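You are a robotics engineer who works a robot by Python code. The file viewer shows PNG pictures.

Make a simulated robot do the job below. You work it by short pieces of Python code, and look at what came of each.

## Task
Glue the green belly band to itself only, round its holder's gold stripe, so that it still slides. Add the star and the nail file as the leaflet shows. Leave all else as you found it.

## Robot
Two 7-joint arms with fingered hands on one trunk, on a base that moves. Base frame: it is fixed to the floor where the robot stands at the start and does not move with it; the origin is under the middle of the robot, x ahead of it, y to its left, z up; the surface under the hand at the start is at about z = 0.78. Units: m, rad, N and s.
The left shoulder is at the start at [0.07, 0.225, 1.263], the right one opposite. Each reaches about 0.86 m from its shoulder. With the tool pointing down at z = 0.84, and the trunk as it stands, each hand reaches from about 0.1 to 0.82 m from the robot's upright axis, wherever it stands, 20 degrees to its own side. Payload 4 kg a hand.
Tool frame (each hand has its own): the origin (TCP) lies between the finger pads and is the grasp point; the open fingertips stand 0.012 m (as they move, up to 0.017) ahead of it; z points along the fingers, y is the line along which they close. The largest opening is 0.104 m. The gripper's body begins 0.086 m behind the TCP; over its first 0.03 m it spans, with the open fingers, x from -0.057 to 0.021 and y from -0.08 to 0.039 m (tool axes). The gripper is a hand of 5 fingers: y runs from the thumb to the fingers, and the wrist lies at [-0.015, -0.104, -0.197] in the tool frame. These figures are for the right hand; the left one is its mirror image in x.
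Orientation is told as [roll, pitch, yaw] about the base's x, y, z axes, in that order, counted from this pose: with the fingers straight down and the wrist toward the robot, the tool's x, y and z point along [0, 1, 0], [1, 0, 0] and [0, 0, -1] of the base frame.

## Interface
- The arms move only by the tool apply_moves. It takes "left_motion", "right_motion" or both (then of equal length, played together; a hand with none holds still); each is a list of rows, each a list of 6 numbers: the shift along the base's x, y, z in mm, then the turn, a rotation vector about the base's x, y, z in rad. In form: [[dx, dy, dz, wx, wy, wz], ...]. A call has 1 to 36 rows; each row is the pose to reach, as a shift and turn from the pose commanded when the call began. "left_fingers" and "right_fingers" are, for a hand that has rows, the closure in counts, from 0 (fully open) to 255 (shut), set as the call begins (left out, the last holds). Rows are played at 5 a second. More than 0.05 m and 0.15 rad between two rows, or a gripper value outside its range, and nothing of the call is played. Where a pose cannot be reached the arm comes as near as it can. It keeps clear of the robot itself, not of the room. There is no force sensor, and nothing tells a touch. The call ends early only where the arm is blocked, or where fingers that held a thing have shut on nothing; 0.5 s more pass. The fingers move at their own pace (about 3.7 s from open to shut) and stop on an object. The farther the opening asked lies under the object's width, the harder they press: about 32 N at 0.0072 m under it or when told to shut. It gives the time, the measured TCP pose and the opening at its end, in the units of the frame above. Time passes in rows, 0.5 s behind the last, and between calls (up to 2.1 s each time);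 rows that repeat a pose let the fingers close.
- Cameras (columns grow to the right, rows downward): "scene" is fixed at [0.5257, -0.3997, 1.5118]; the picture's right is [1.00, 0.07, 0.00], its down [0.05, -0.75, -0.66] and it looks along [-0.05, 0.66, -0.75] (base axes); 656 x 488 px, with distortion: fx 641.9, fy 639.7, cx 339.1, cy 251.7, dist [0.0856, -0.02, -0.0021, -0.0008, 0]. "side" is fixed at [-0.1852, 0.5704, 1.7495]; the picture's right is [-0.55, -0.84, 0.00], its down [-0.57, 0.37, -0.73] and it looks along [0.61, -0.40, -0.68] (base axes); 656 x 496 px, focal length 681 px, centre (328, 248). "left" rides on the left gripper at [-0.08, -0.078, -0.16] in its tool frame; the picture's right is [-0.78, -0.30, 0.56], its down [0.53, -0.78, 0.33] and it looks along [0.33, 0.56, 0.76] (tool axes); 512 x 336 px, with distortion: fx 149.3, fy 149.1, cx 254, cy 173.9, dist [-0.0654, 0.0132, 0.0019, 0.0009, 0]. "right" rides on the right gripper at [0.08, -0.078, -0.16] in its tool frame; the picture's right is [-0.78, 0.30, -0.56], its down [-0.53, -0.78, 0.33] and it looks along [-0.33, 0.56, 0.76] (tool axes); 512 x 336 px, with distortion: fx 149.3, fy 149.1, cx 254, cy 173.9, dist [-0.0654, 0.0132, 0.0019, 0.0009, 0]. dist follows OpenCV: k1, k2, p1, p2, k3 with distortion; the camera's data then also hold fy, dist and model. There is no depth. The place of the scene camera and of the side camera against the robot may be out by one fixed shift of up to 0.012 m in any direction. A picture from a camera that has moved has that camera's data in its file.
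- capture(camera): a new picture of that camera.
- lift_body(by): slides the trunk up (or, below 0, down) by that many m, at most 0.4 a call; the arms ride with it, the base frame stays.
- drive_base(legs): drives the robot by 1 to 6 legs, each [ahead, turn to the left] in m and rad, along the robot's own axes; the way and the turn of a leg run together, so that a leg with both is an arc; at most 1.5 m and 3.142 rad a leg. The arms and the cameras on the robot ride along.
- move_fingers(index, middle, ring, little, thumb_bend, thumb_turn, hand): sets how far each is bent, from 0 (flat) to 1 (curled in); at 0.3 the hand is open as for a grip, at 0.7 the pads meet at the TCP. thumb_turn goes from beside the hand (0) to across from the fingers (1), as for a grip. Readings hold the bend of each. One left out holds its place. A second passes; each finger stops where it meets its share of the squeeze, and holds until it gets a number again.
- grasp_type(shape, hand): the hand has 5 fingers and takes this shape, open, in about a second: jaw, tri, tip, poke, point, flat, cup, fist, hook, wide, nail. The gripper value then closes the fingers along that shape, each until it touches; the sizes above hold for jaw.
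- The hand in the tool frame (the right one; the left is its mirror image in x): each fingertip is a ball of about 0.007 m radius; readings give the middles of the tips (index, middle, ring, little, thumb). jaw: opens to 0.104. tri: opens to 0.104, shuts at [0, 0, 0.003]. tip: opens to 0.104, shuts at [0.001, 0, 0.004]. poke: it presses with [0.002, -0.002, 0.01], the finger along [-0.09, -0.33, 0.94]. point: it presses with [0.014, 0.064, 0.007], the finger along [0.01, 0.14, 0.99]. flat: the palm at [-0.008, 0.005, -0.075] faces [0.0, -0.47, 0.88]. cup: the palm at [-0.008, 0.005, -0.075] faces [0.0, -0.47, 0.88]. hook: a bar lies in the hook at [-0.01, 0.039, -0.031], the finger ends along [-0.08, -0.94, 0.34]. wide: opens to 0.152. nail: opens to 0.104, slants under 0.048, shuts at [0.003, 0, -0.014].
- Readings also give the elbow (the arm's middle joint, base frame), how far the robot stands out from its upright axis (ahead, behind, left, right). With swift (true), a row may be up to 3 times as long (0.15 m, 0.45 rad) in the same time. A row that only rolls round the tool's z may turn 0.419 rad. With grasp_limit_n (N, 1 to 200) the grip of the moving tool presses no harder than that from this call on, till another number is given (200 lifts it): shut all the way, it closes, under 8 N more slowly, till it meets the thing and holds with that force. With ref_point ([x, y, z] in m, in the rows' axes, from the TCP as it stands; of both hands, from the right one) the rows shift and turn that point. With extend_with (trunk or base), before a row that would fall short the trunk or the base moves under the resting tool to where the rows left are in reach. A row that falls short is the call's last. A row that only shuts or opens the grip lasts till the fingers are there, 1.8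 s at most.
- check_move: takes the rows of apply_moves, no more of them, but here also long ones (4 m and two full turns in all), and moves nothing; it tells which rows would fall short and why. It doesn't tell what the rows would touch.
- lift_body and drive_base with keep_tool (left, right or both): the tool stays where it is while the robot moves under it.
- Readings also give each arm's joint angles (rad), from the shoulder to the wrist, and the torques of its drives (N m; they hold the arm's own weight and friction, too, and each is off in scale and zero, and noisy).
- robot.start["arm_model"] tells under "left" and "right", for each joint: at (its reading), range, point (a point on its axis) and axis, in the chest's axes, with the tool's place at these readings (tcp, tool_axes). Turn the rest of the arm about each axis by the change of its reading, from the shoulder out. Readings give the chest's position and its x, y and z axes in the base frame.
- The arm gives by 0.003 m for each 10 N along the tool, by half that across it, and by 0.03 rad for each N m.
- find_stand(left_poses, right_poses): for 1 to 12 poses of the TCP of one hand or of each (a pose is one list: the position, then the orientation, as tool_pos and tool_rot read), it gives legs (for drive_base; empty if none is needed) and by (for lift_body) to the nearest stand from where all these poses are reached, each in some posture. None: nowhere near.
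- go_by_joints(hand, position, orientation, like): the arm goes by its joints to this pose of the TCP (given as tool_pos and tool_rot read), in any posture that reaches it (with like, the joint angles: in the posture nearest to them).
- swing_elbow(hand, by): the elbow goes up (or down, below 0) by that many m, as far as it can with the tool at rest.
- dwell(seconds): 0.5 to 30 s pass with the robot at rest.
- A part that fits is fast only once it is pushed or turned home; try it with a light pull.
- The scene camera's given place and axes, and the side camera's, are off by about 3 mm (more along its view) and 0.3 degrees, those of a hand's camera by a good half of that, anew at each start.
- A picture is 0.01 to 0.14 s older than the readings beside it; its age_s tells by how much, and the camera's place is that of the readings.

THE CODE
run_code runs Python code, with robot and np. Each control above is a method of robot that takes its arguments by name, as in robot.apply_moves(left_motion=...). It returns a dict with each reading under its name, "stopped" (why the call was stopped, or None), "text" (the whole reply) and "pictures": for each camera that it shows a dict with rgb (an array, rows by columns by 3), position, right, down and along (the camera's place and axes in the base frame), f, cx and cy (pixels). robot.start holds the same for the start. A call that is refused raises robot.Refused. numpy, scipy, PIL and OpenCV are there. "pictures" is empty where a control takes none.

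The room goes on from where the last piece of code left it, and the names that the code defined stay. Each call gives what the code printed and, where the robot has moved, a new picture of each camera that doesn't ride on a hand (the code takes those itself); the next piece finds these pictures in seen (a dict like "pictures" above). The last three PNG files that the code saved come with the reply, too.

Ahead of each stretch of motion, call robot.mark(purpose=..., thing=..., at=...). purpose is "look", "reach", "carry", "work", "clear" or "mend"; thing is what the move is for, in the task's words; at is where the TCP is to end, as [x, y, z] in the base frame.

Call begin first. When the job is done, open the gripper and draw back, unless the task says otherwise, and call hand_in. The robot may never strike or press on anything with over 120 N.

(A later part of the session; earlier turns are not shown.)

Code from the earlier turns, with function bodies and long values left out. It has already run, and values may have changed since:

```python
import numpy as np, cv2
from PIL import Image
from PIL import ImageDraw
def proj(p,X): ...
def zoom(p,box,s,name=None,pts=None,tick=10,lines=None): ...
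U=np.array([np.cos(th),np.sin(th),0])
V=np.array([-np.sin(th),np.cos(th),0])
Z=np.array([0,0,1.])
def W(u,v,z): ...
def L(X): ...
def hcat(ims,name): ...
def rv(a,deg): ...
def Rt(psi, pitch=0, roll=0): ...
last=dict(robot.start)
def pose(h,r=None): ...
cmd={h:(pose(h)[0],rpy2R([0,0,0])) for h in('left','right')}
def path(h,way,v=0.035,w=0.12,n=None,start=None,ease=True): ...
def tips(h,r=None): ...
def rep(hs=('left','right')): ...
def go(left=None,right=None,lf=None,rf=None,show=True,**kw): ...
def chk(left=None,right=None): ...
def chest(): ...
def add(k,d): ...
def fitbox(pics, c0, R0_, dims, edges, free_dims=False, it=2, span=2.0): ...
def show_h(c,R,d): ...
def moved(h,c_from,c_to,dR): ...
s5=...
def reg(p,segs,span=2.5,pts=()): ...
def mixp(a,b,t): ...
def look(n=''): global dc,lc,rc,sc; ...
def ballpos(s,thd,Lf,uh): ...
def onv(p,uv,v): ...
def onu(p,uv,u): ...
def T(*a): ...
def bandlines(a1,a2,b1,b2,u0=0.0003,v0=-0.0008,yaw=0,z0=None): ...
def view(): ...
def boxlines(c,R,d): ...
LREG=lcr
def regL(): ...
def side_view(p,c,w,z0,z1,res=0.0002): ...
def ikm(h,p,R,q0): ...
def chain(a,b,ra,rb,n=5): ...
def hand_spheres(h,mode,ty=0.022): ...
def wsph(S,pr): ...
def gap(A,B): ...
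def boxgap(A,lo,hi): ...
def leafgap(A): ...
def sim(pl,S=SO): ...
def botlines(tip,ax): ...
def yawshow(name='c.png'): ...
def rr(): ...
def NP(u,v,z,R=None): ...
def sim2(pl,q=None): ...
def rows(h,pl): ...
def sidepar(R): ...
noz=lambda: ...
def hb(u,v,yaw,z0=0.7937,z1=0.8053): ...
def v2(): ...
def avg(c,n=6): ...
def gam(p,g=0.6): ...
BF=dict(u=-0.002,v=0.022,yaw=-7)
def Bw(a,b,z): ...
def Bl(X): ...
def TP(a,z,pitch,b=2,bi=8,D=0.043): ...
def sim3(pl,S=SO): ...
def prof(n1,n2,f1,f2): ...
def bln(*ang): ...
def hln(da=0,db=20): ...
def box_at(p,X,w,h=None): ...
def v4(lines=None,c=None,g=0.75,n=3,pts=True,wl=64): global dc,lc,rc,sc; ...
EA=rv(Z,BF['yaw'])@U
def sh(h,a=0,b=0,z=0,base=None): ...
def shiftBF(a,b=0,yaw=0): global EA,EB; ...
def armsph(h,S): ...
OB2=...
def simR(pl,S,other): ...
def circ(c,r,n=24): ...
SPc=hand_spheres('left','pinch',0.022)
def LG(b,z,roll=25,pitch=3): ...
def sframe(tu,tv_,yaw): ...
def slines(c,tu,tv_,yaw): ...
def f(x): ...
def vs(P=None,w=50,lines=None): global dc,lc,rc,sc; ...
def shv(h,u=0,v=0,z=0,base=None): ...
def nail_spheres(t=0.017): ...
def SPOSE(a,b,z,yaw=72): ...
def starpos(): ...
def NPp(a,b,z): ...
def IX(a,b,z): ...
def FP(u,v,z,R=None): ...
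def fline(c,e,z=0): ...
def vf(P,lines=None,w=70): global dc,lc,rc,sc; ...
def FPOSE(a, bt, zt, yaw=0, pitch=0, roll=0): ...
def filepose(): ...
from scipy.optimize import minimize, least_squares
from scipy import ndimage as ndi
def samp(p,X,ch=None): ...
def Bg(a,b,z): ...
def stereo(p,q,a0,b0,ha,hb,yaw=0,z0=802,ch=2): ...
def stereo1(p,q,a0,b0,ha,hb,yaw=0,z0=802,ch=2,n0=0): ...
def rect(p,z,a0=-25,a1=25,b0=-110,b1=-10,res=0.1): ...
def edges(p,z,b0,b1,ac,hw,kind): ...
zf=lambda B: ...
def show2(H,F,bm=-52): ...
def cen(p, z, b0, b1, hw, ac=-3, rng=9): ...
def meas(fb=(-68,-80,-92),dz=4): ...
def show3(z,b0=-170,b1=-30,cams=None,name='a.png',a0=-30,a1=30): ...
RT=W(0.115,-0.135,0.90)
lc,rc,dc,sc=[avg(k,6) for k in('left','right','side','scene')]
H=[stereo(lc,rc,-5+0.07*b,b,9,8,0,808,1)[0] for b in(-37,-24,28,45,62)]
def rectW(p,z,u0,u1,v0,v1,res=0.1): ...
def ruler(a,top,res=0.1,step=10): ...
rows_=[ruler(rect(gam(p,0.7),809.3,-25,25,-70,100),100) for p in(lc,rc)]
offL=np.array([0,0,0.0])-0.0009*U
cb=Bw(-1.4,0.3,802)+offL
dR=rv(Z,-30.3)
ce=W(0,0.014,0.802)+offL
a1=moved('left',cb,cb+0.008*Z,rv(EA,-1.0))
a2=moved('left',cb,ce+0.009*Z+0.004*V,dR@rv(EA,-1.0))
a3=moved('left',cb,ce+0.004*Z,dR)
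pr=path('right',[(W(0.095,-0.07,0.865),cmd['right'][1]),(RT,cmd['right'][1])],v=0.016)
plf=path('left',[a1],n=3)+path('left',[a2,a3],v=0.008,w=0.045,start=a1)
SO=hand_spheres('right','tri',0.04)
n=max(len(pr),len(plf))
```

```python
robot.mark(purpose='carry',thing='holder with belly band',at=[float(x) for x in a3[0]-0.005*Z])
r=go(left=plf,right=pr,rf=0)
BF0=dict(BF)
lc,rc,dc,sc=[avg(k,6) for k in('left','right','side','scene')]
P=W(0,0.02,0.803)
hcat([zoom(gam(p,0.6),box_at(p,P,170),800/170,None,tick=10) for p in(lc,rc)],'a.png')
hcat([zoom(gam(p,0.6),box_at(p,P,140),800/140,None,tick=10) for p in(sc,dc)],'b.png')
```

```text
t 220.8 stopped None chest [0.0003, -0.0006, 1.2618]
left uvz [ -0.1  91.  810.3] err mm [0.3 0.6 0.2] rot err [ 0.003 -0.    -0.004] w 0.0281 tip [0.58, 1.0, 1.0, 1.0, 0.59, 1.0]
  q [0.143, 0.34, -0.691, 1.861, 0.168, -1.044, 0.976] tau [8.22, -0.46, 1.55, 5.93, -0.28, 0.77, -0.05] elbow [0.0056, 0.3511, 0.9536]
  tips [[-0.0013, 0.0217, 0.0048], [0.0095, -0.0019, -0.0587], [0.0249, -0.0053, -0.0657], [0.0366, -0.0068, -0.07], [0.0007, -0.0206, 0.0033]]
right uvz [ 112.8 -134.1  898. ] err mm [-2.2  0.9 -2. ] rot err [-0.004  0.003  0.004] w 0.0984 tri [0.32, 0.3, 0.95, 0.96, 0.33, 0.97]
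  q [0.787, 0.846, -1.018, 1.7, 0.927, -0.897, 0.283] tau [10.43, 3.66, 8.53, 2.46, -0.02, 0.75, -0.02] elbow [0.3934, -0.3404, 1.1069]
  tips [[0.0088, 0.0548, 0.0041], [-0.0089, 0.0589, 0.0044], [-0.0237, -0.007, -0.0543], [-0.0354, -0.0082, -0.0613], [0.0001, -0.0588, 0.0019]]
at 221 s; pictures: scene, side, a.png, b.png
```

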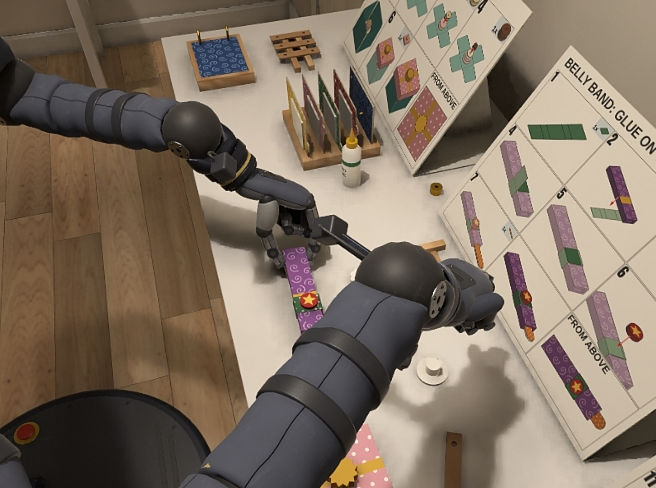

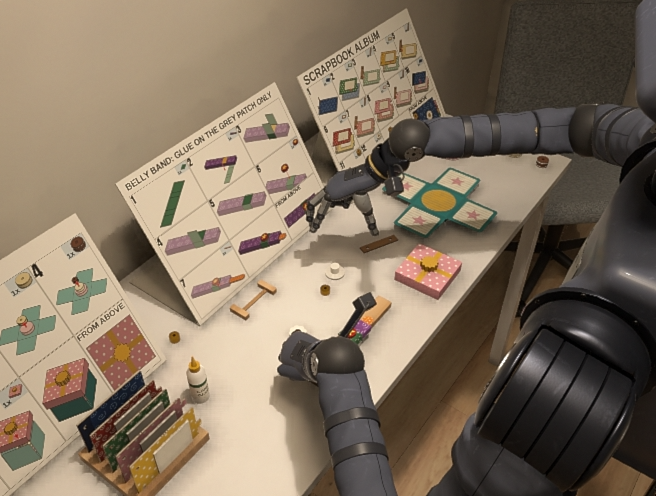

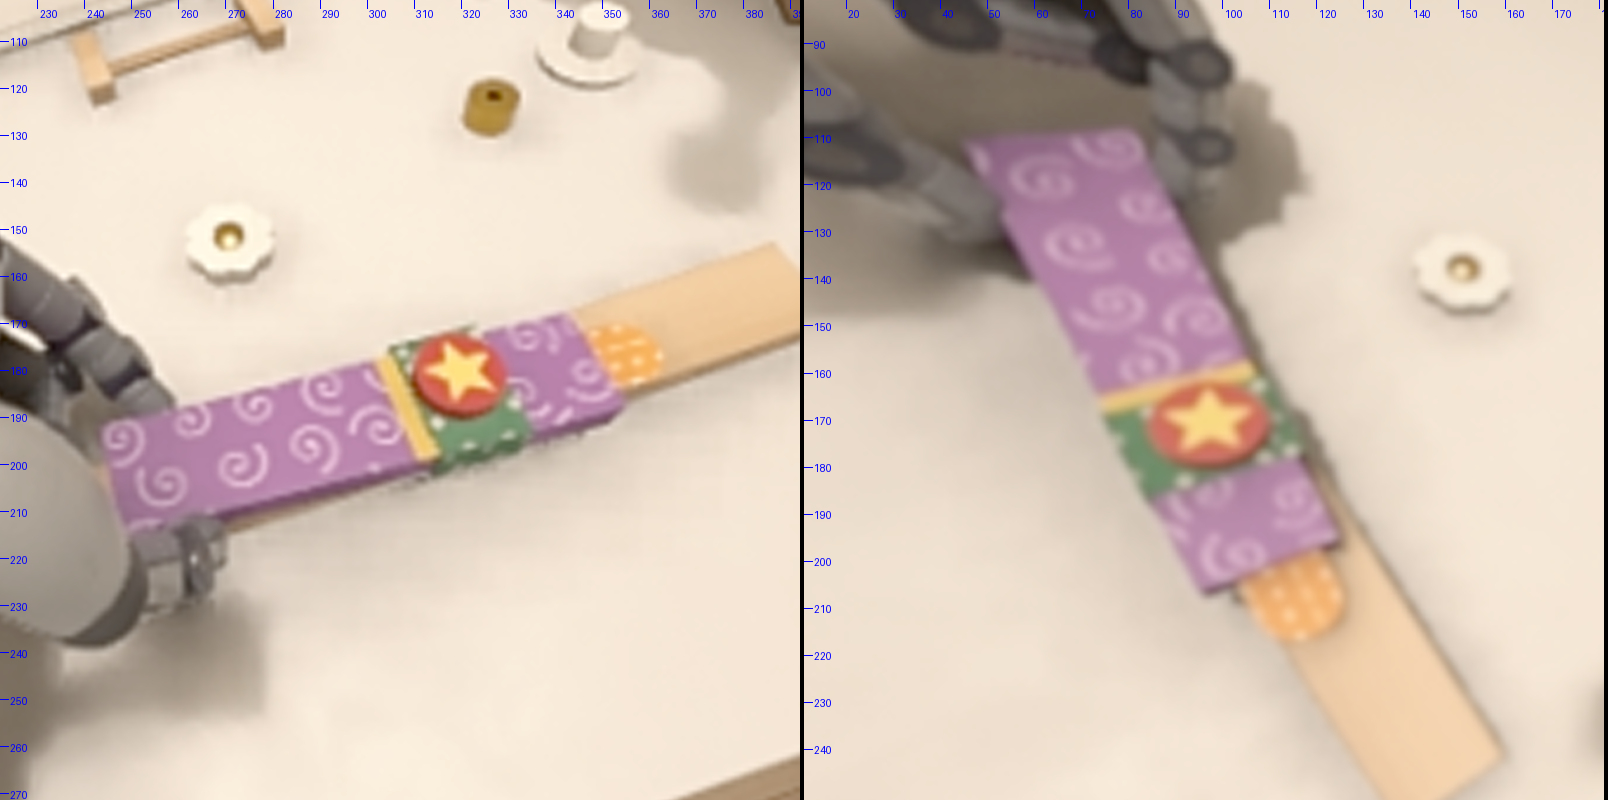

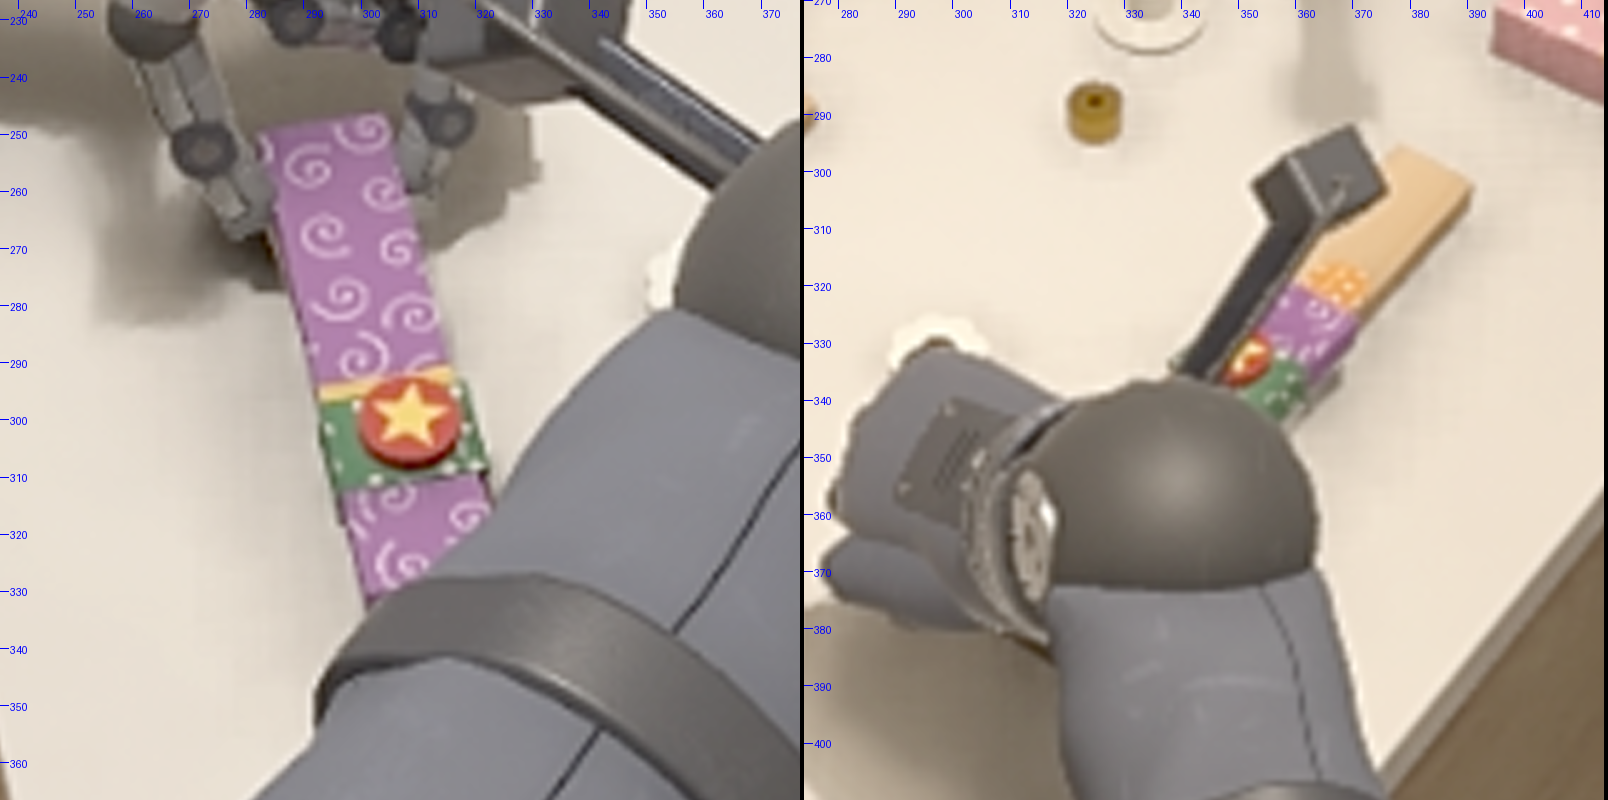

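```python
BF.update(u=0.0,v=0.014,yaw=0); shiftBF(0,0,0)
def hm(bs=(-36,28,45,62),z0=808,cams=None):
    p,q=cams or (lc,rc)
    H=[stereo(p,q,0,b,10,8,0,z0,1) for b in bs]; print([(b,h[0].tolist(),float(h[1])) for b,h in zip(bs,H)])
    k=np.polyfit(bs,[h[0][0] for h in H],1); print('slope deg',np.degrees(k[0]),'z at 0',k[1]); return k
k=hm(); k2=hm(bs=(-32,28,45,62),cams=(lc,sc))
def show4(k,name='b.png',cams=None):
    rows_=[]
    for p in cams or (lc,rc):
        im=Image.fromarray(ruler(rect(gam(p,0.7),lambda B:np.polyval(k,B),-25,25,-80,100,res=0.125),100,res=0.125)); d=ImageDraw.Draw(im,'RGBA')
        for a in(-16,0,16): d.line([(0,(25-a)*8),(2000,(25-a)*8)],fill=(0,255,255,120))
        rows_.append(np.array(im))
    Image.fromarray(np.vstack(rows_)).save(name)
show4(k,cams=(lc,rc,sc))
print([Bl(p) for p in tips('left')[[0,4]]])
```

```text
[(-36, [807.24, -0.76], 0.158), (28, [810.45, -1.75], 0.773), (45, [811.04, -1.87], 0.764), (62, [812.01, -2.02], 0.787)]
slope deg 2.7619196720408055 z at 0 808.9919363491703
[(-32, [806.19, -0.72], 0.62), (28, [808.89, -0.83], 0.911), (45, [809.57, -1.06], 0.881), (62, [810.33, -0.7], 0.889)]
slope deg 2.5224510403474314 z at 0 807.6113542962335
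[array([ 21.506 ,  74.6174, 805.4978]), array([-20.788 ,  75.4416, 807.9623])]
at 221 s; pictures: b.png
```

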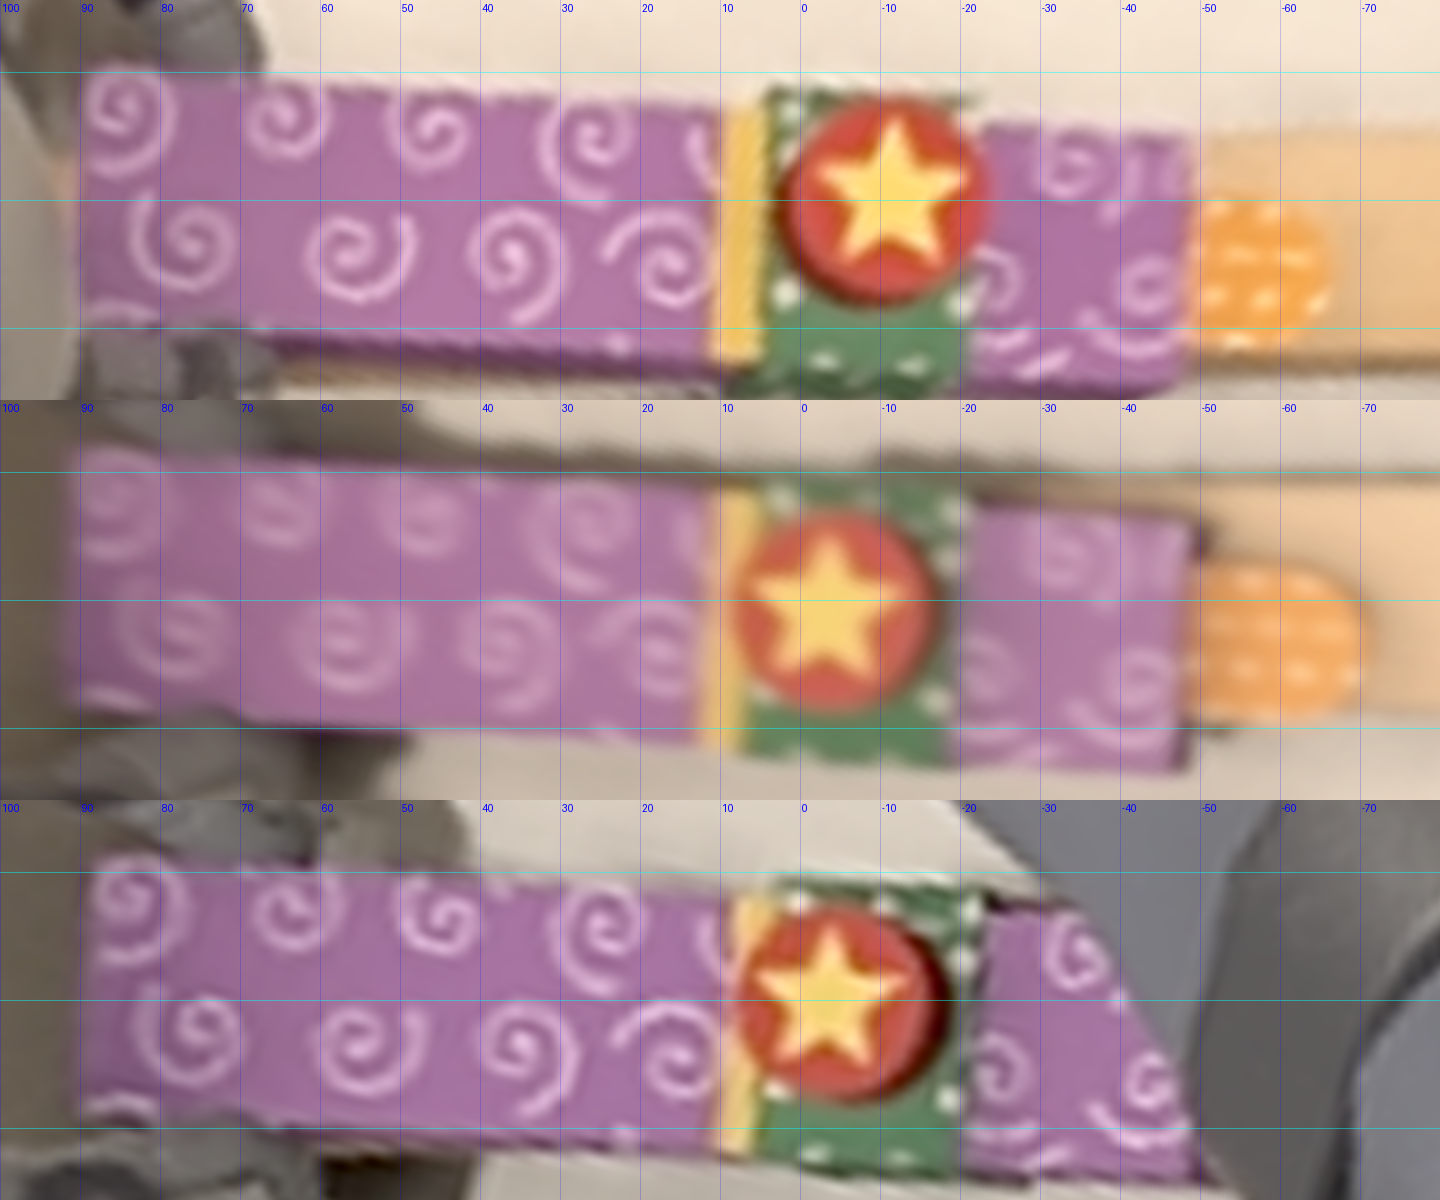

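```python
pin=Bw(0,75,806)
b1=moved('left',pin,pin-0.004*Z,rv(Z,2.8))
b2=(b1[0]-0.009*V,b1[1])
robot.mark(purpose='mend',thing='green belly band',at=[float(x) for x in b2[0]])
r=go(left=path('left',[b1],n=4)+path('left',[b2],n=6,start=b1))
lc,rc,dc,sc=[avg(k,6) for k in('left','right','side','scene')]
k2=hm(bs=(-32,20,37,54),cams=(lc,sc),z0=807); k=hm(bs=(-42,20,37,54))
show4(k2,cams=(lc,rc,sc))
```

```text
t 222.8 stopped None chest [0.0005, -0.0007, 1.2617]
left uvz [  0.1  81.3 806.4] err mm [ 0.6 -0.1  0.3] rot err [ 0.003 -0.001 -0.006] w 0.0287 tip [0.58, 1.0, 1.0, 1.0, 0.59, 1.0]
  q [0.126, 0.291, -0.691, 1.845, 0.091, -1.058, 1.019] tau [7.29, -0.74, 1.71, 6.36, -0.29, 0.7, -0.05] elbow [0.0079, 0.3322, 0.9455]
  tips [[-0.0004, 0.0209, 0.0039], [0.0095, -0.0019, -0.0587], [0.0249, -0.0053, -0.0657], [0.0366, -0.0068, -0.07], [0.0007, -0.0206, 0.0033]]
[(-32, [810.19, 1.39], 0.28), (20, [805.19, -0.26], 0.922), (37, [805.22, -0.12], 0.925), (54, [805.21, -0.15], 0.857)]
slope deg -3.556826700607913 z at 0 807.6785471527569
[(-42, [807.02, -0.68], 0.892), (20, [806.84, -0.91], 0.833), (37, [806.76, -0.9], 0.802), (54, [807.07, -1.08], 0.834)]
slope deg -0.04132051225133163 z at 0 806.9349403375327
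at 223 s; pictures: scene, side, b.png
```

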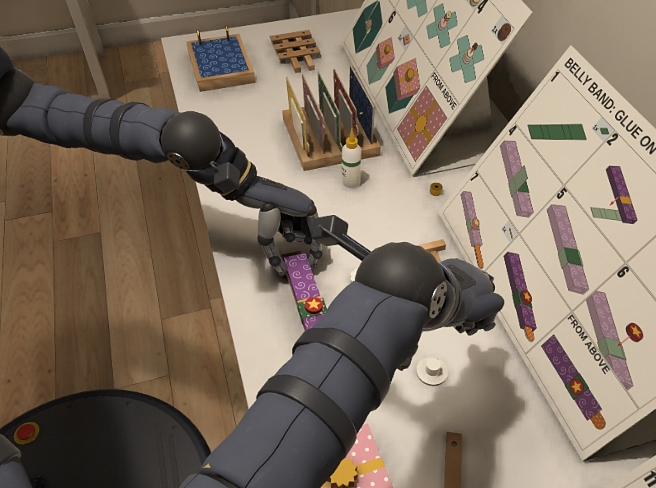

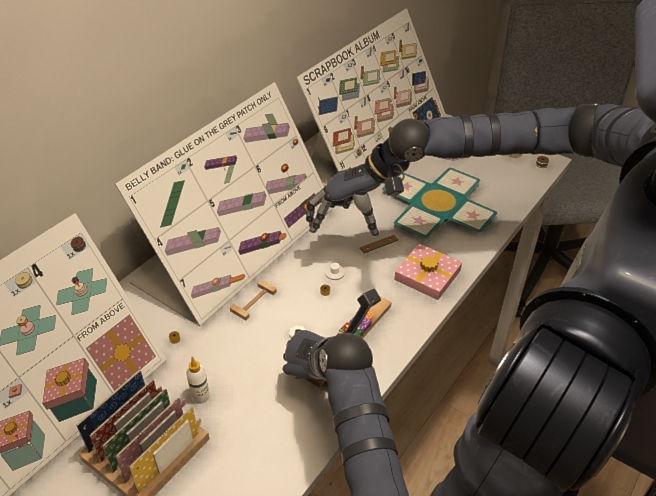

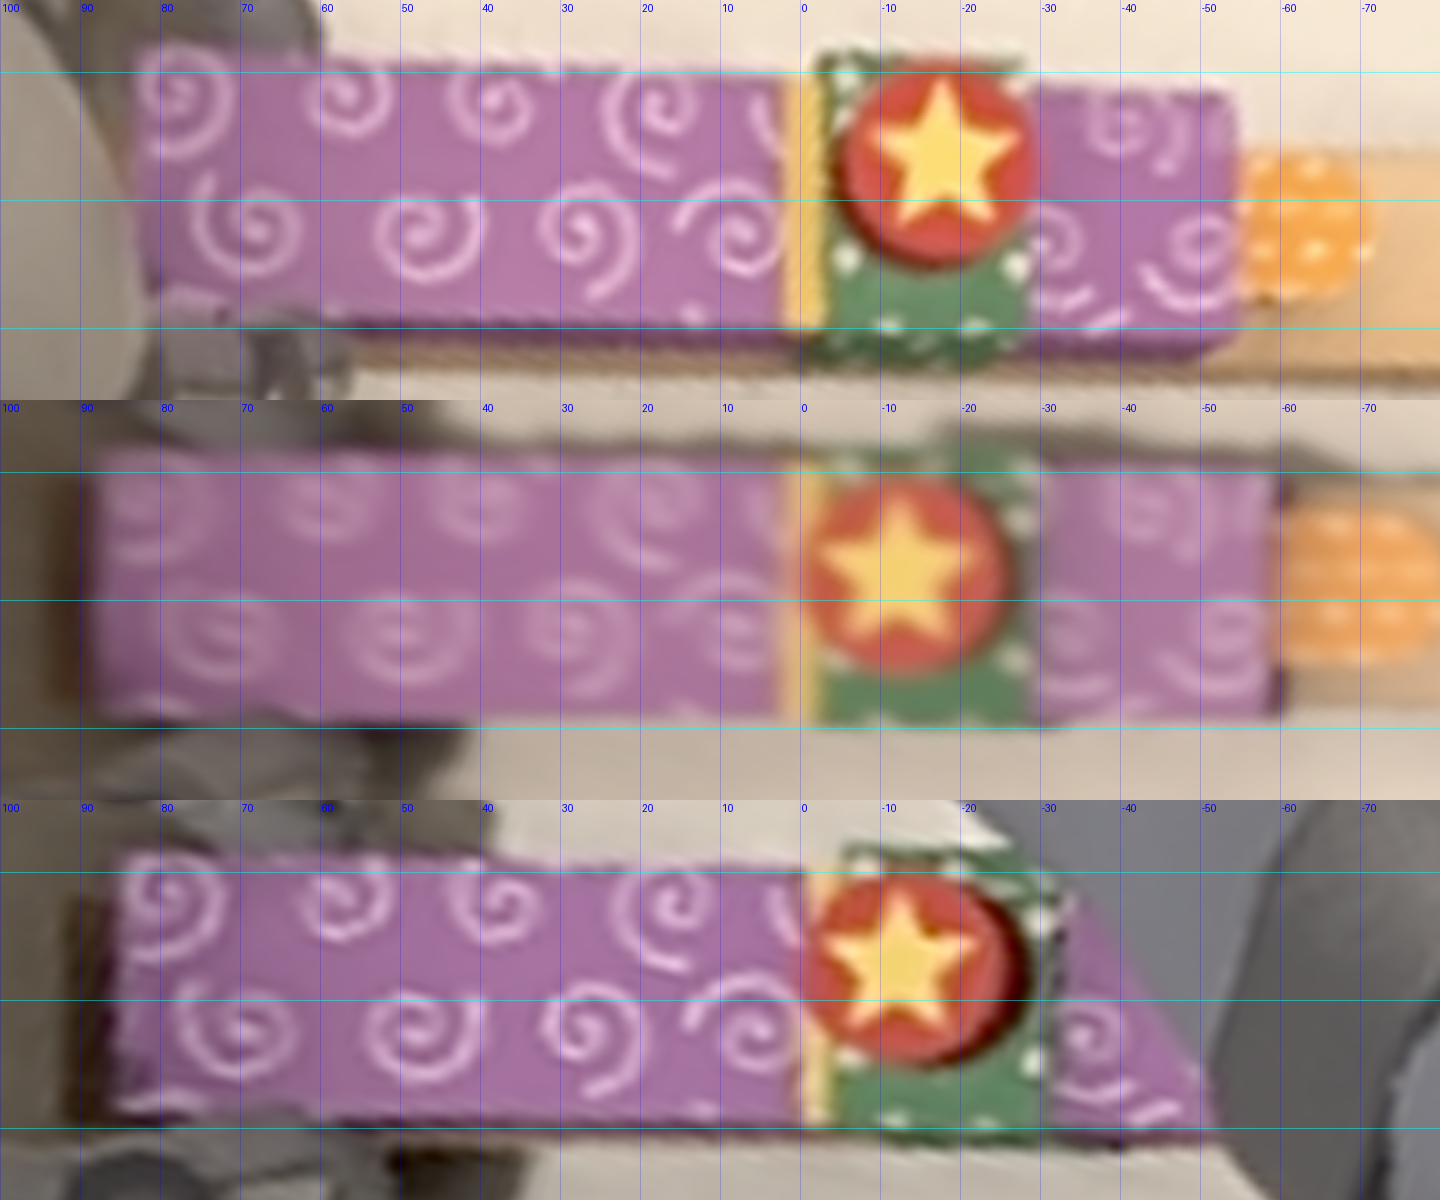

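```python
def blob(p,X,kind,w=22):
    q=proj(p,X); x0,y0=int(q[0]-w),int(q[1]-w); im=p['rgb'][y0:y0+2*w,x0:x0+2*w].astype(float)
    im=cv2.resize(im,None,fx=8,fy=8,interpolation=cv2.INTER_CUBIC); R_,G_,B_=im[...,0],im[...,1],im[...,2]
    red=(R_>1.9*G_)&(R_>2.2*B_); lab,n=ndi.label(red); ring=ndi.binary_fill_holes(ndi.binary_closing(red,iterations=14))
    yel=ndi.binary_erosion(ring,iterations=2)&(G_>0.62*R_)&(B_<0.7*G_)&(R_>G_)
    lab,n=ndi.label(yel); s=ndi.sum(yel,lab,range(1,n+1)); cy,cx=ndi.center_of_mass(lab==1+np.argmax(s))
    return np.array([x0+(cx+0.5)/8-0.5,y0+(cy+0.5)/8-0.5])
def starpos(X):
    ob=[(p,blob(p,X,'s')) for p in(lc,rc)]
    f=lambda Y: np.concatenate([proj(p,Y)-uv for p,uv in ob]); r=least_squares(f,X,x_scale=0.001); return r.x,r.fun
S_,res=starpos(Bw(2,-15,814)); print(Bl(S_),res)
show4(k,cams=(lc,rc))
ti=np.array(last['right_fingertips'])[0]
Rn=Rt(45,0,0)
offR=0.0015*U+0.0017*Z-0.0005*V
def IP(X): return (X-Rn@ti+offR,Rn)
ball0=S_-0.0187*V; ball0[2]=0.816
q1=IP(ball0-0.022*V+0.022*Z); q2=IP(ball0-0.008*V); q3=IP(ball0+0.008*V)
SO=hand_spheres('right','tri',0.057); LS=armsph('left',SPc)
pr=path('right',[q1,q2],v=0.018)+path('right',[q3],start=q2,n=5)
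print([gap(wsph(SO,p),LS)[0] for p in pr])
for kk in('gift','star','flower','bead','table'): print(kk,min(boxgap(wsph(SO,p),*OB2[kk]) for p in pr))
print(chk(right=pr)['stopped'], L(q2[0]))
```

```text
[  2.9099 -15.345  814.9137] [-0.2189 -0.231  -0.1515  0.2776]
[np.float64(150.9), np.float64(143.2), np.float64(133.0), np.float64(125.7), np.float64(120.8), np.float64(118.1), np.float64(117.0), np.float64(117.0), np.float64(118.0), np.float64(112.4), np.float64(104.0), np.float64(95.1), np.float64(92.5), np.float64(91.3), np.float64(87.6), np.float64(81.6), np.float64(78.0), np.float64(76.8)]
gift 24.1
star 85.5
flower 70.0
bead 80.3
table 29.0
every row is in reach
right fingertips at the last pose, as now bent (base frame): [[0.461, 0.096, 0.816], [0.478, 0.092, 0.816], [0.465, 0.026, 0.876], [0.476, 0.02, 0.882], [0.422, -0.012, 0.819]]
None [-0.0281 -0.0735  0.8218]
at 223 s; pictures: scene, side, b.png
```

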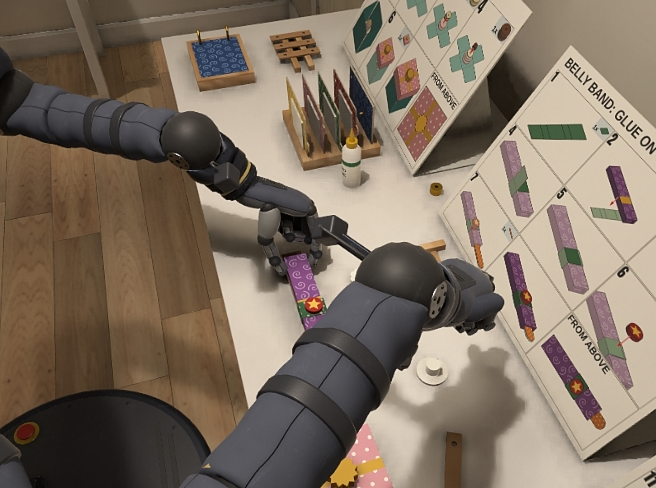

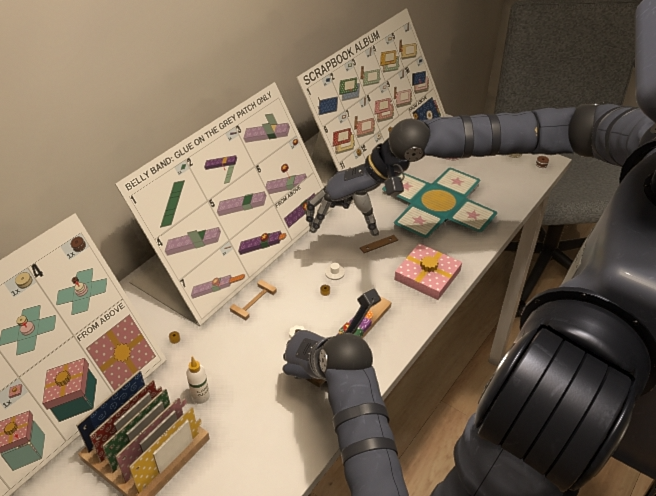

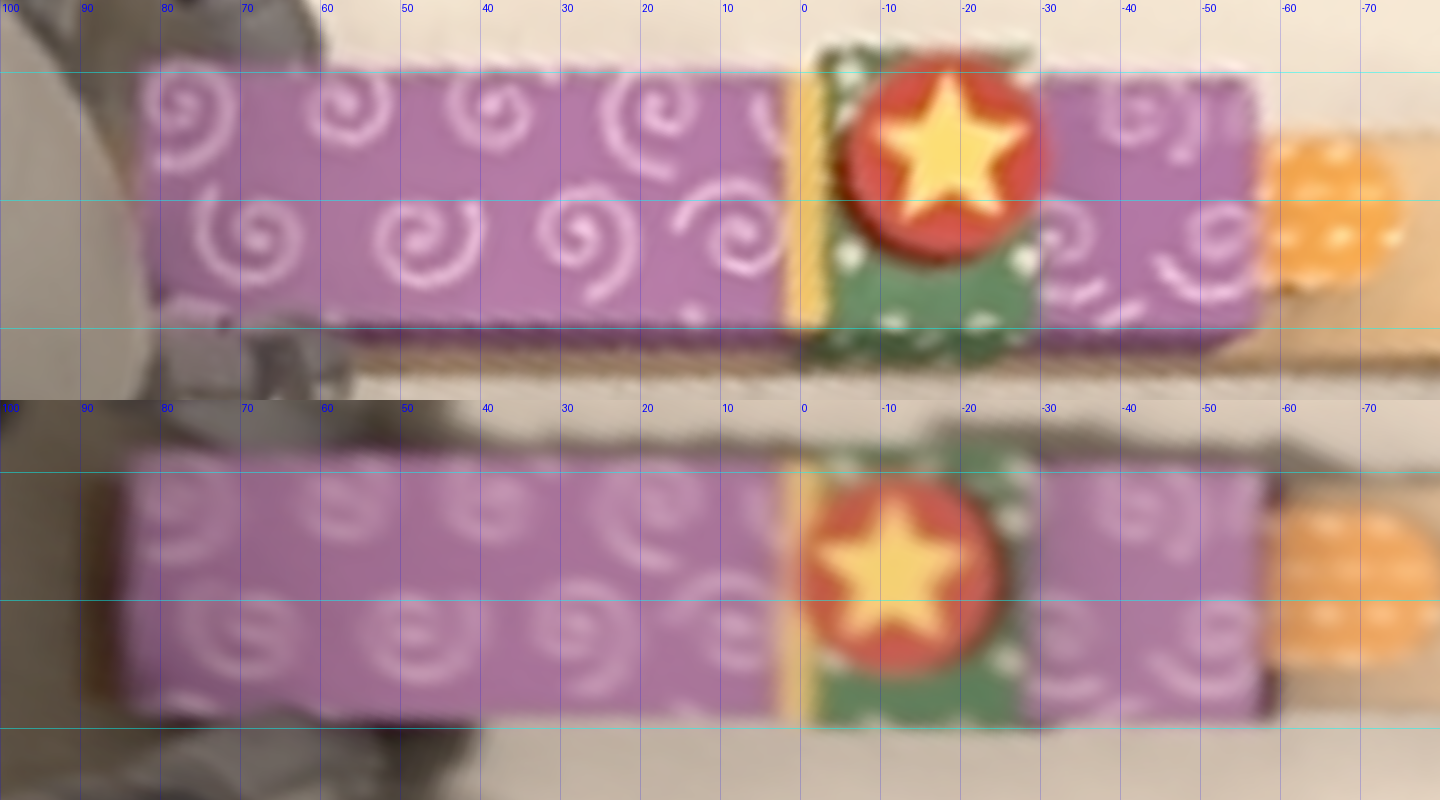

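```python
robot.mark(purpose='mend',thing='green belly band',at=[float(x) for x in q3[0]])
q3a=IP(ball0+0.0045*V)
pr=path('right',[q1,q2],v=0.018)+path('right',[q3a],start=q2,n=5)
r=go(right=pr)
lc,rc=[avg(kk,6) for kk in('left','right')]
k=hm(bs=(20,37,54)); k=np.array([0,np.polyval(k,25)])
print([Bl(p) for p in tips('right')[[0,1,4]]])
show4(k,cams=(lc,rc))
P=Bw(0,-20,810)
hcat([zoom(gam(p,0.6),box_at(p,P,80),800/80,None,tick=10,pts=list(tips('right')[[0,1]])) for p in(lc,rc)],'a.png')
```

```text
t 226.8 stopped None chest [0.0004, -0.0007, 1.2619]
right uvz [-28.8 -60.3 821.2] err mm [-0.7  0.8 -0.6] rot err [-0.001 -0.004 -0.001] w 0.0984 tri [0.32, 0.3, 0.95, 0.96, 0.33, 0.97]
  q [0.545, 0.862, -1.152, 1.977, 0.632, -0.817, 0.335] tau [8.03, 3.49, 6.77, 3.44, 0.05, 0.78, -0.06] elbow [0.3504, -0.3619, 1.0692]
  tips [[0.0088, 0.0548, 0.0041], [-0.0089, 0.0589, 0.0044], [-0.0237, -0.007, -0.0543], [-0.0354, -0.0082, -0.0613], [0.0001, -0.0588, 0.0019]]
[(20, [807.11, -0.2], 0.649), (37, [806.77, -0.39], 0.626), (54, [806.97, -0.29], 0.526)]
slope deg -0.23592379799553473 z at 0 807.1023529411768
[array([  3.8117, -29.3283, 817.1196]), array([ 19.2175, -38.9616, 816.8945]), array([ -70.4619, -115.7252,  819.2408])]
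at 227 s; pictures: scene, side, b.png, a.png
```

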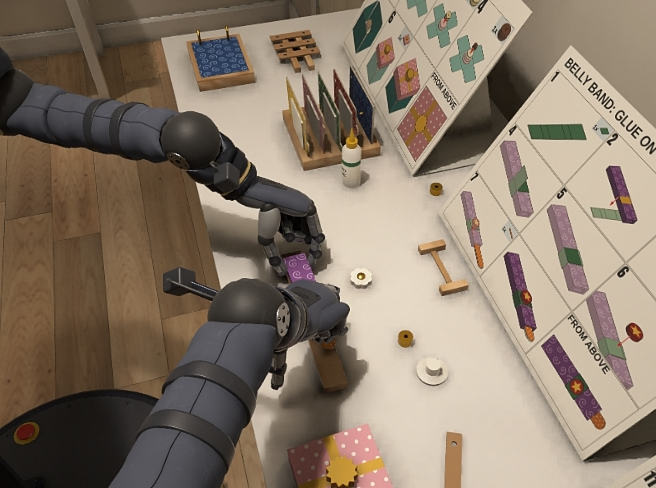

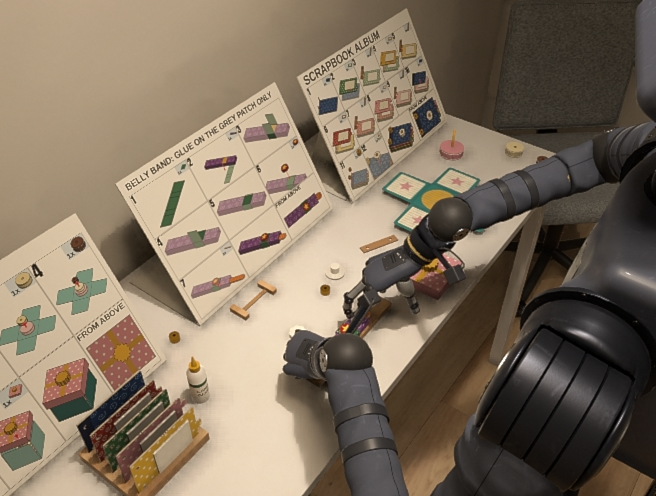

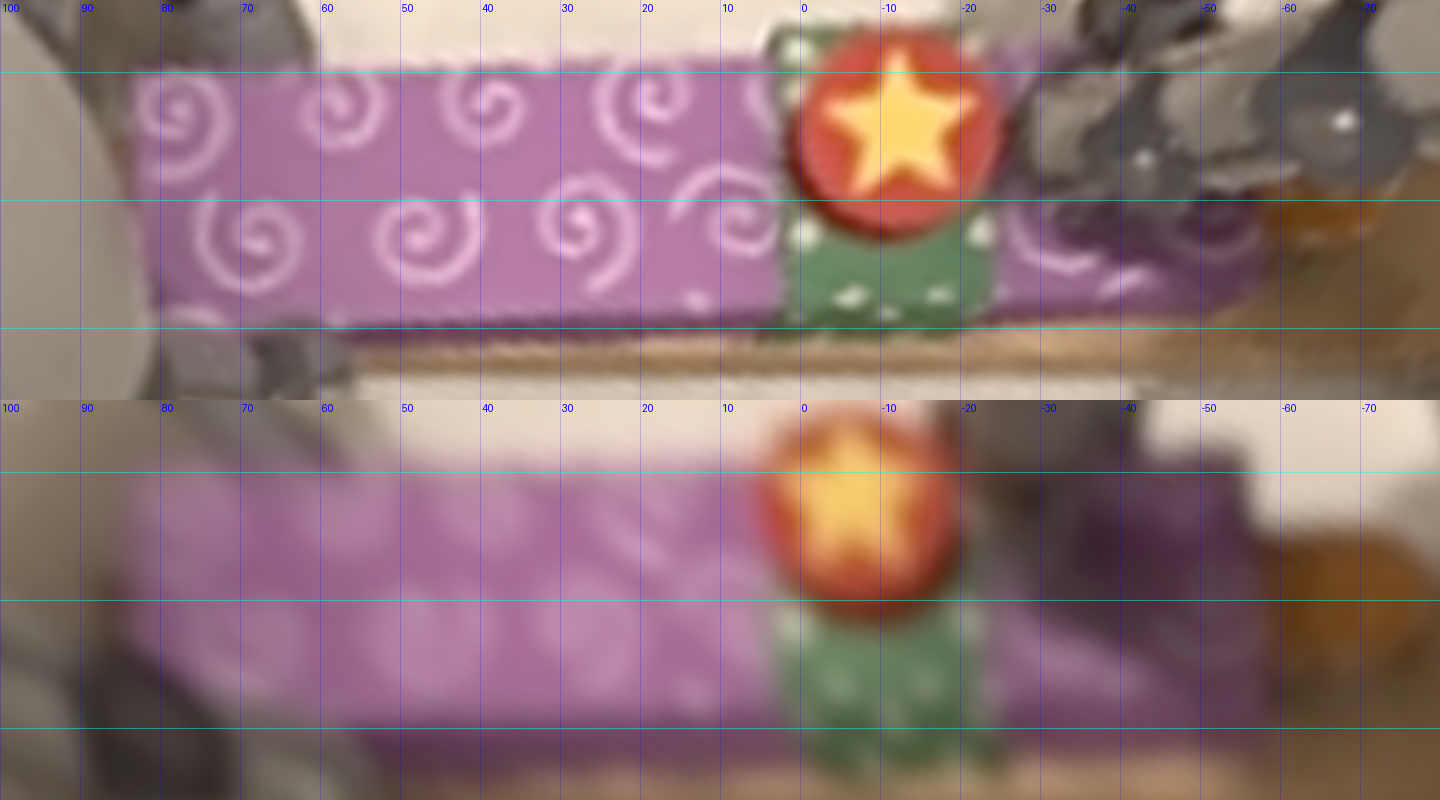

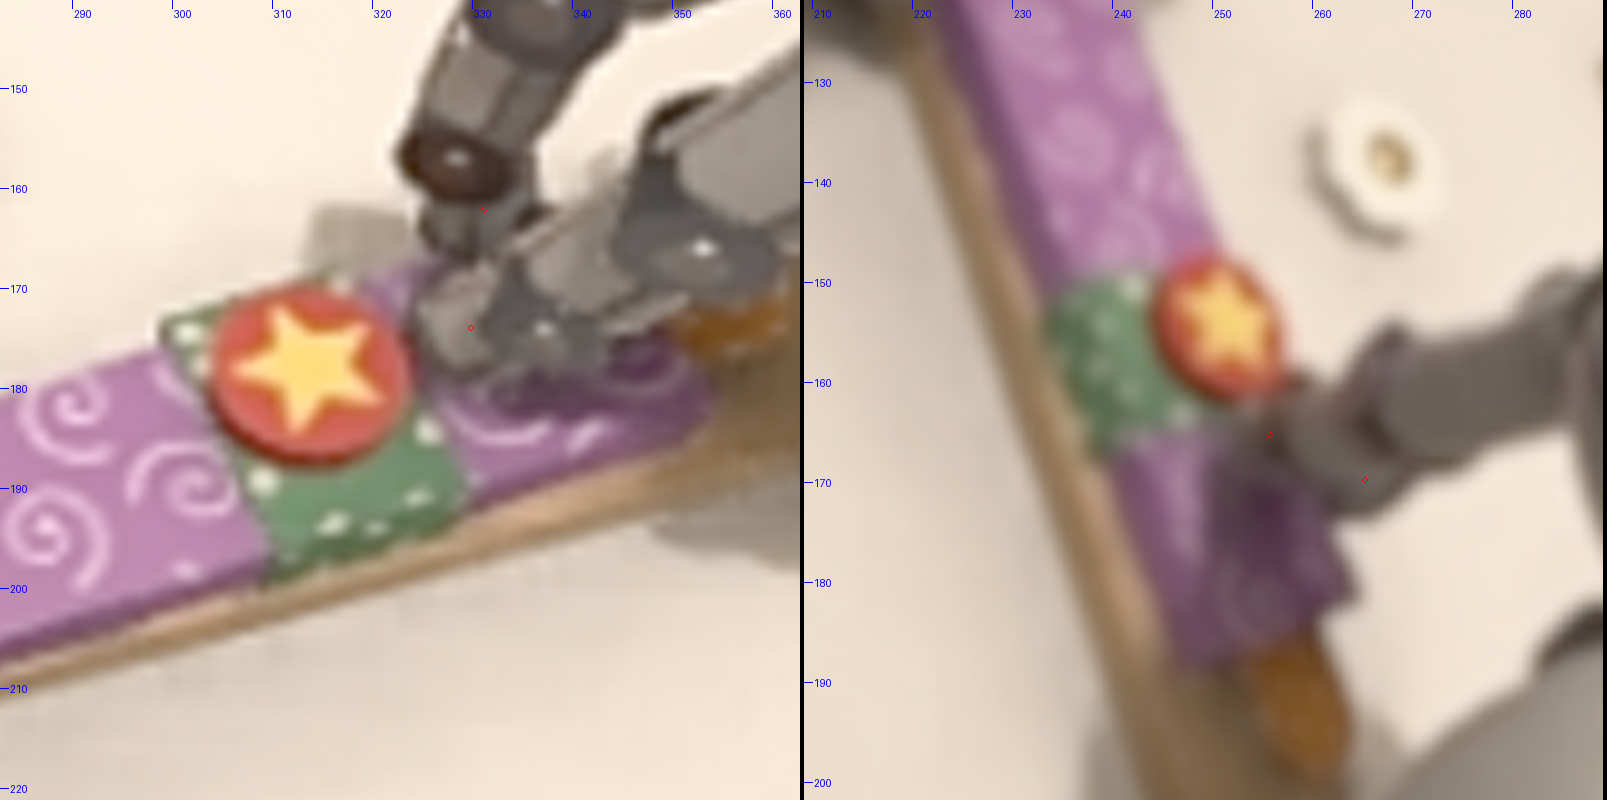

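```python
r=go(right=path('right',[shv('right',0.3,2.7,0)],n=3))
lc,rc=[avg(kk,6) for kk in('left','right')]
print([Bl(p) for p in tips('right')[[0,1,4]]])
show4(k,cams=(lc,rc)); rep(['left'])
```

```text
t 227.7 stopped None chest [0.0003, -0.0006, 1.2619]
right uvz [-30.3 -57.3 820.8] err mm [-2.5  1.  -1. ] rot err [-0.001 -0.004 -0.001] w 0.0984 tri [0.32, 0.3, 0.95, 0.96, 0.33, 0.97]
  q [0.543, 0.855, -1.152, 1.977, 0.627, -0.822, 0.339] tau [7.52, 3.28, 6.8, 3.33, -0.1, 0.65, 0.04] elbow [0.3497, -0.3616, 1.0689]
  tips [[0.0088, 0.0548, 0.0041], [-0.0089, 0.0589, 0.0044], [-0.0237, -0.007, -0.0543], [-0.0354, -0.0082, -0.0613], [0.0001, -0.0588, 0.0019]]
[array([  2.2636, -26.3799, 816.7196]), array([ 17.6694, -36.0132, 816.4945]), array([ -72.01  , -112.7767,  818.8408])]
t 227.7 stopped None chest [0.0003, -0.0006, 1.2619]
left uvz [ -0.1  81.3 806.4] err mm [ 0.4 -0.   0.3] rot err [ 0.003 -0.001 -0.006] w 0.0295 tip [0.59, 1.0, 1.0, 1.0, 0.59, 1.0]
  q [0.126, 0.291, -0.691, 1.845, 0.091, -1.056, 1.019] tau [7.63, -0.28, 1.81, 6.12, -0.21, 0.76, -0.08] elbow [0.0044, 0.332, 0.9481]
  tips [[-0.0011, 0.0206, 0.0035], [0.0095, -0.0019, -0.0587], [0.0249, -0.0053, -0.0657], [0.0366, -0.0068, -0.07], [0.0014, -0.0222, 0.0029]]
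at 228 s; pictures: scene, side, b.png
```

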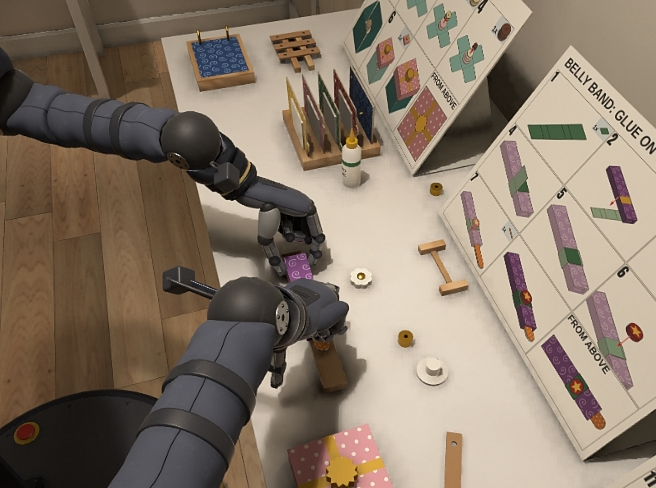

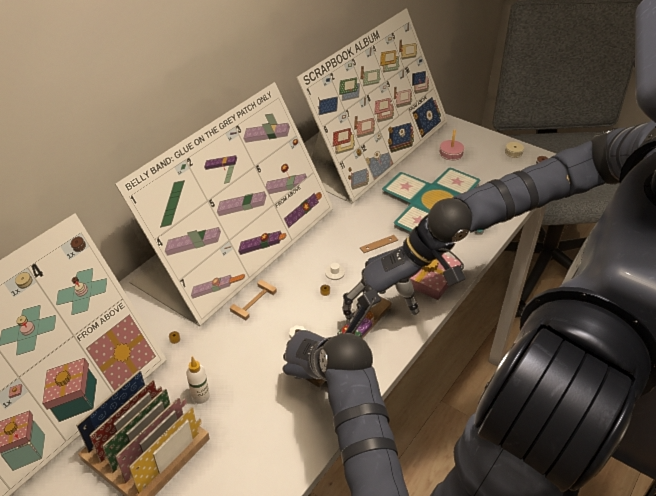

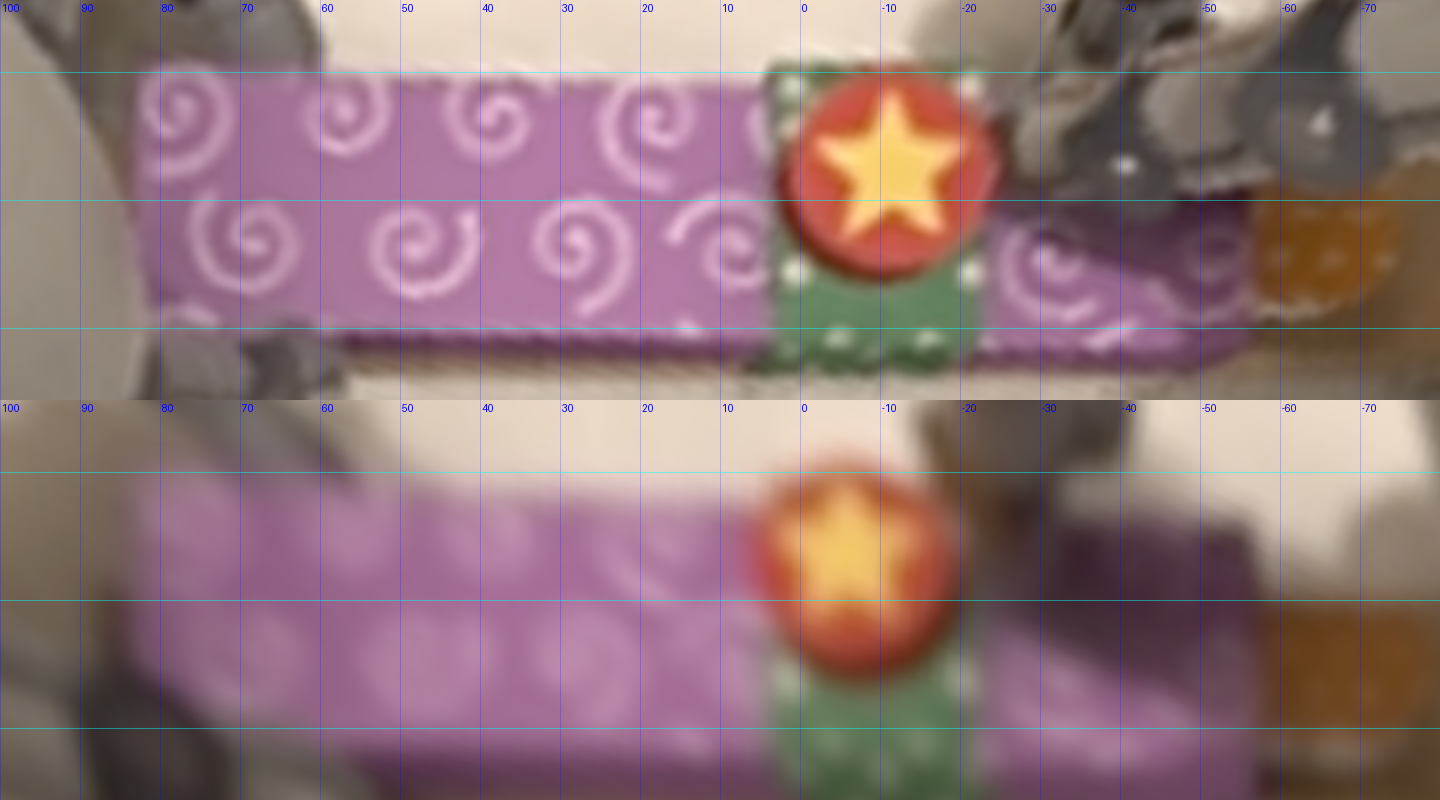

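```python
r=go(right=path('right',[shv('right',0,2.1,0)],n=3))
lc,rc=[avg(kk,6) for kk in('left','right')]
print([Bl(p) for p in tips('right')[[0,1,4]]])
show4(k,cams=(lc,rc)); rep(['left'])
```

```text
t 228.5 stopped None chest [0.0003, -0.0006, 1.2619]
right uvz [-30.1 -56.9 819.1] err mm [-2.2 -0.7 -2.7] rot err [-0.001 -0.004 -0.003] w 0.0984 tri [0.32, 0.3, 0.95, 0.96, 0.33, 0.97]
  q [0.543, 0.85, -1.152, 1.977, 0.621, -0.826, 0.342] tau [7.21, 3.21, 6.5, 3.45, -0.04, 0.83, -0.05] elbow [0.3492, -0.3557, 1.0698]
  tips [[0.0088, 0.0548, 0.0041], [-0.0089, 0.0589, 0.0044], [-0.0237, -0.007, -0.0543], [-0.0354, -0.0082, -0.0613], [0.0001, -0.0588, 0.0019]]
[array([  2.6256, -26.0139, 815.0196]), array([ 18.012 , -35.6781, 814.7945]), array([ -71.8207, -112.2621,  817.1408])]
t 228.5 stopped None chest [0.0003, -0.0006, 1.2619]
left uvz [ -0.1  81.3 806.4] err mm [ 0.4 -0.   0.3] rot err [ 0.003 -0.001 -0.006] w 0.0296 tip [0.59, 1.0, 1.0, 1.0, 0.59, 1.0]
  q [0.126, 0.291, -0.691, 1.845, 0.091, -1.056, 1.019] tau [7.51, -0.42, 1.67, 6.58, -0.22, 0.79, -0.07] elbow [0.0044, 0.332, 0.9481]
  tips [[-0.0011, 0.0206, 0.0035], [0.0095, -0.0019, -0.0587], [0.0249, -0.0053, -0.0657], [0.0366, -0.0068, -0.07], [0.0014, -0.0222, 0.0029]]
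at 229 s; pictures: scene, side, b.png
```

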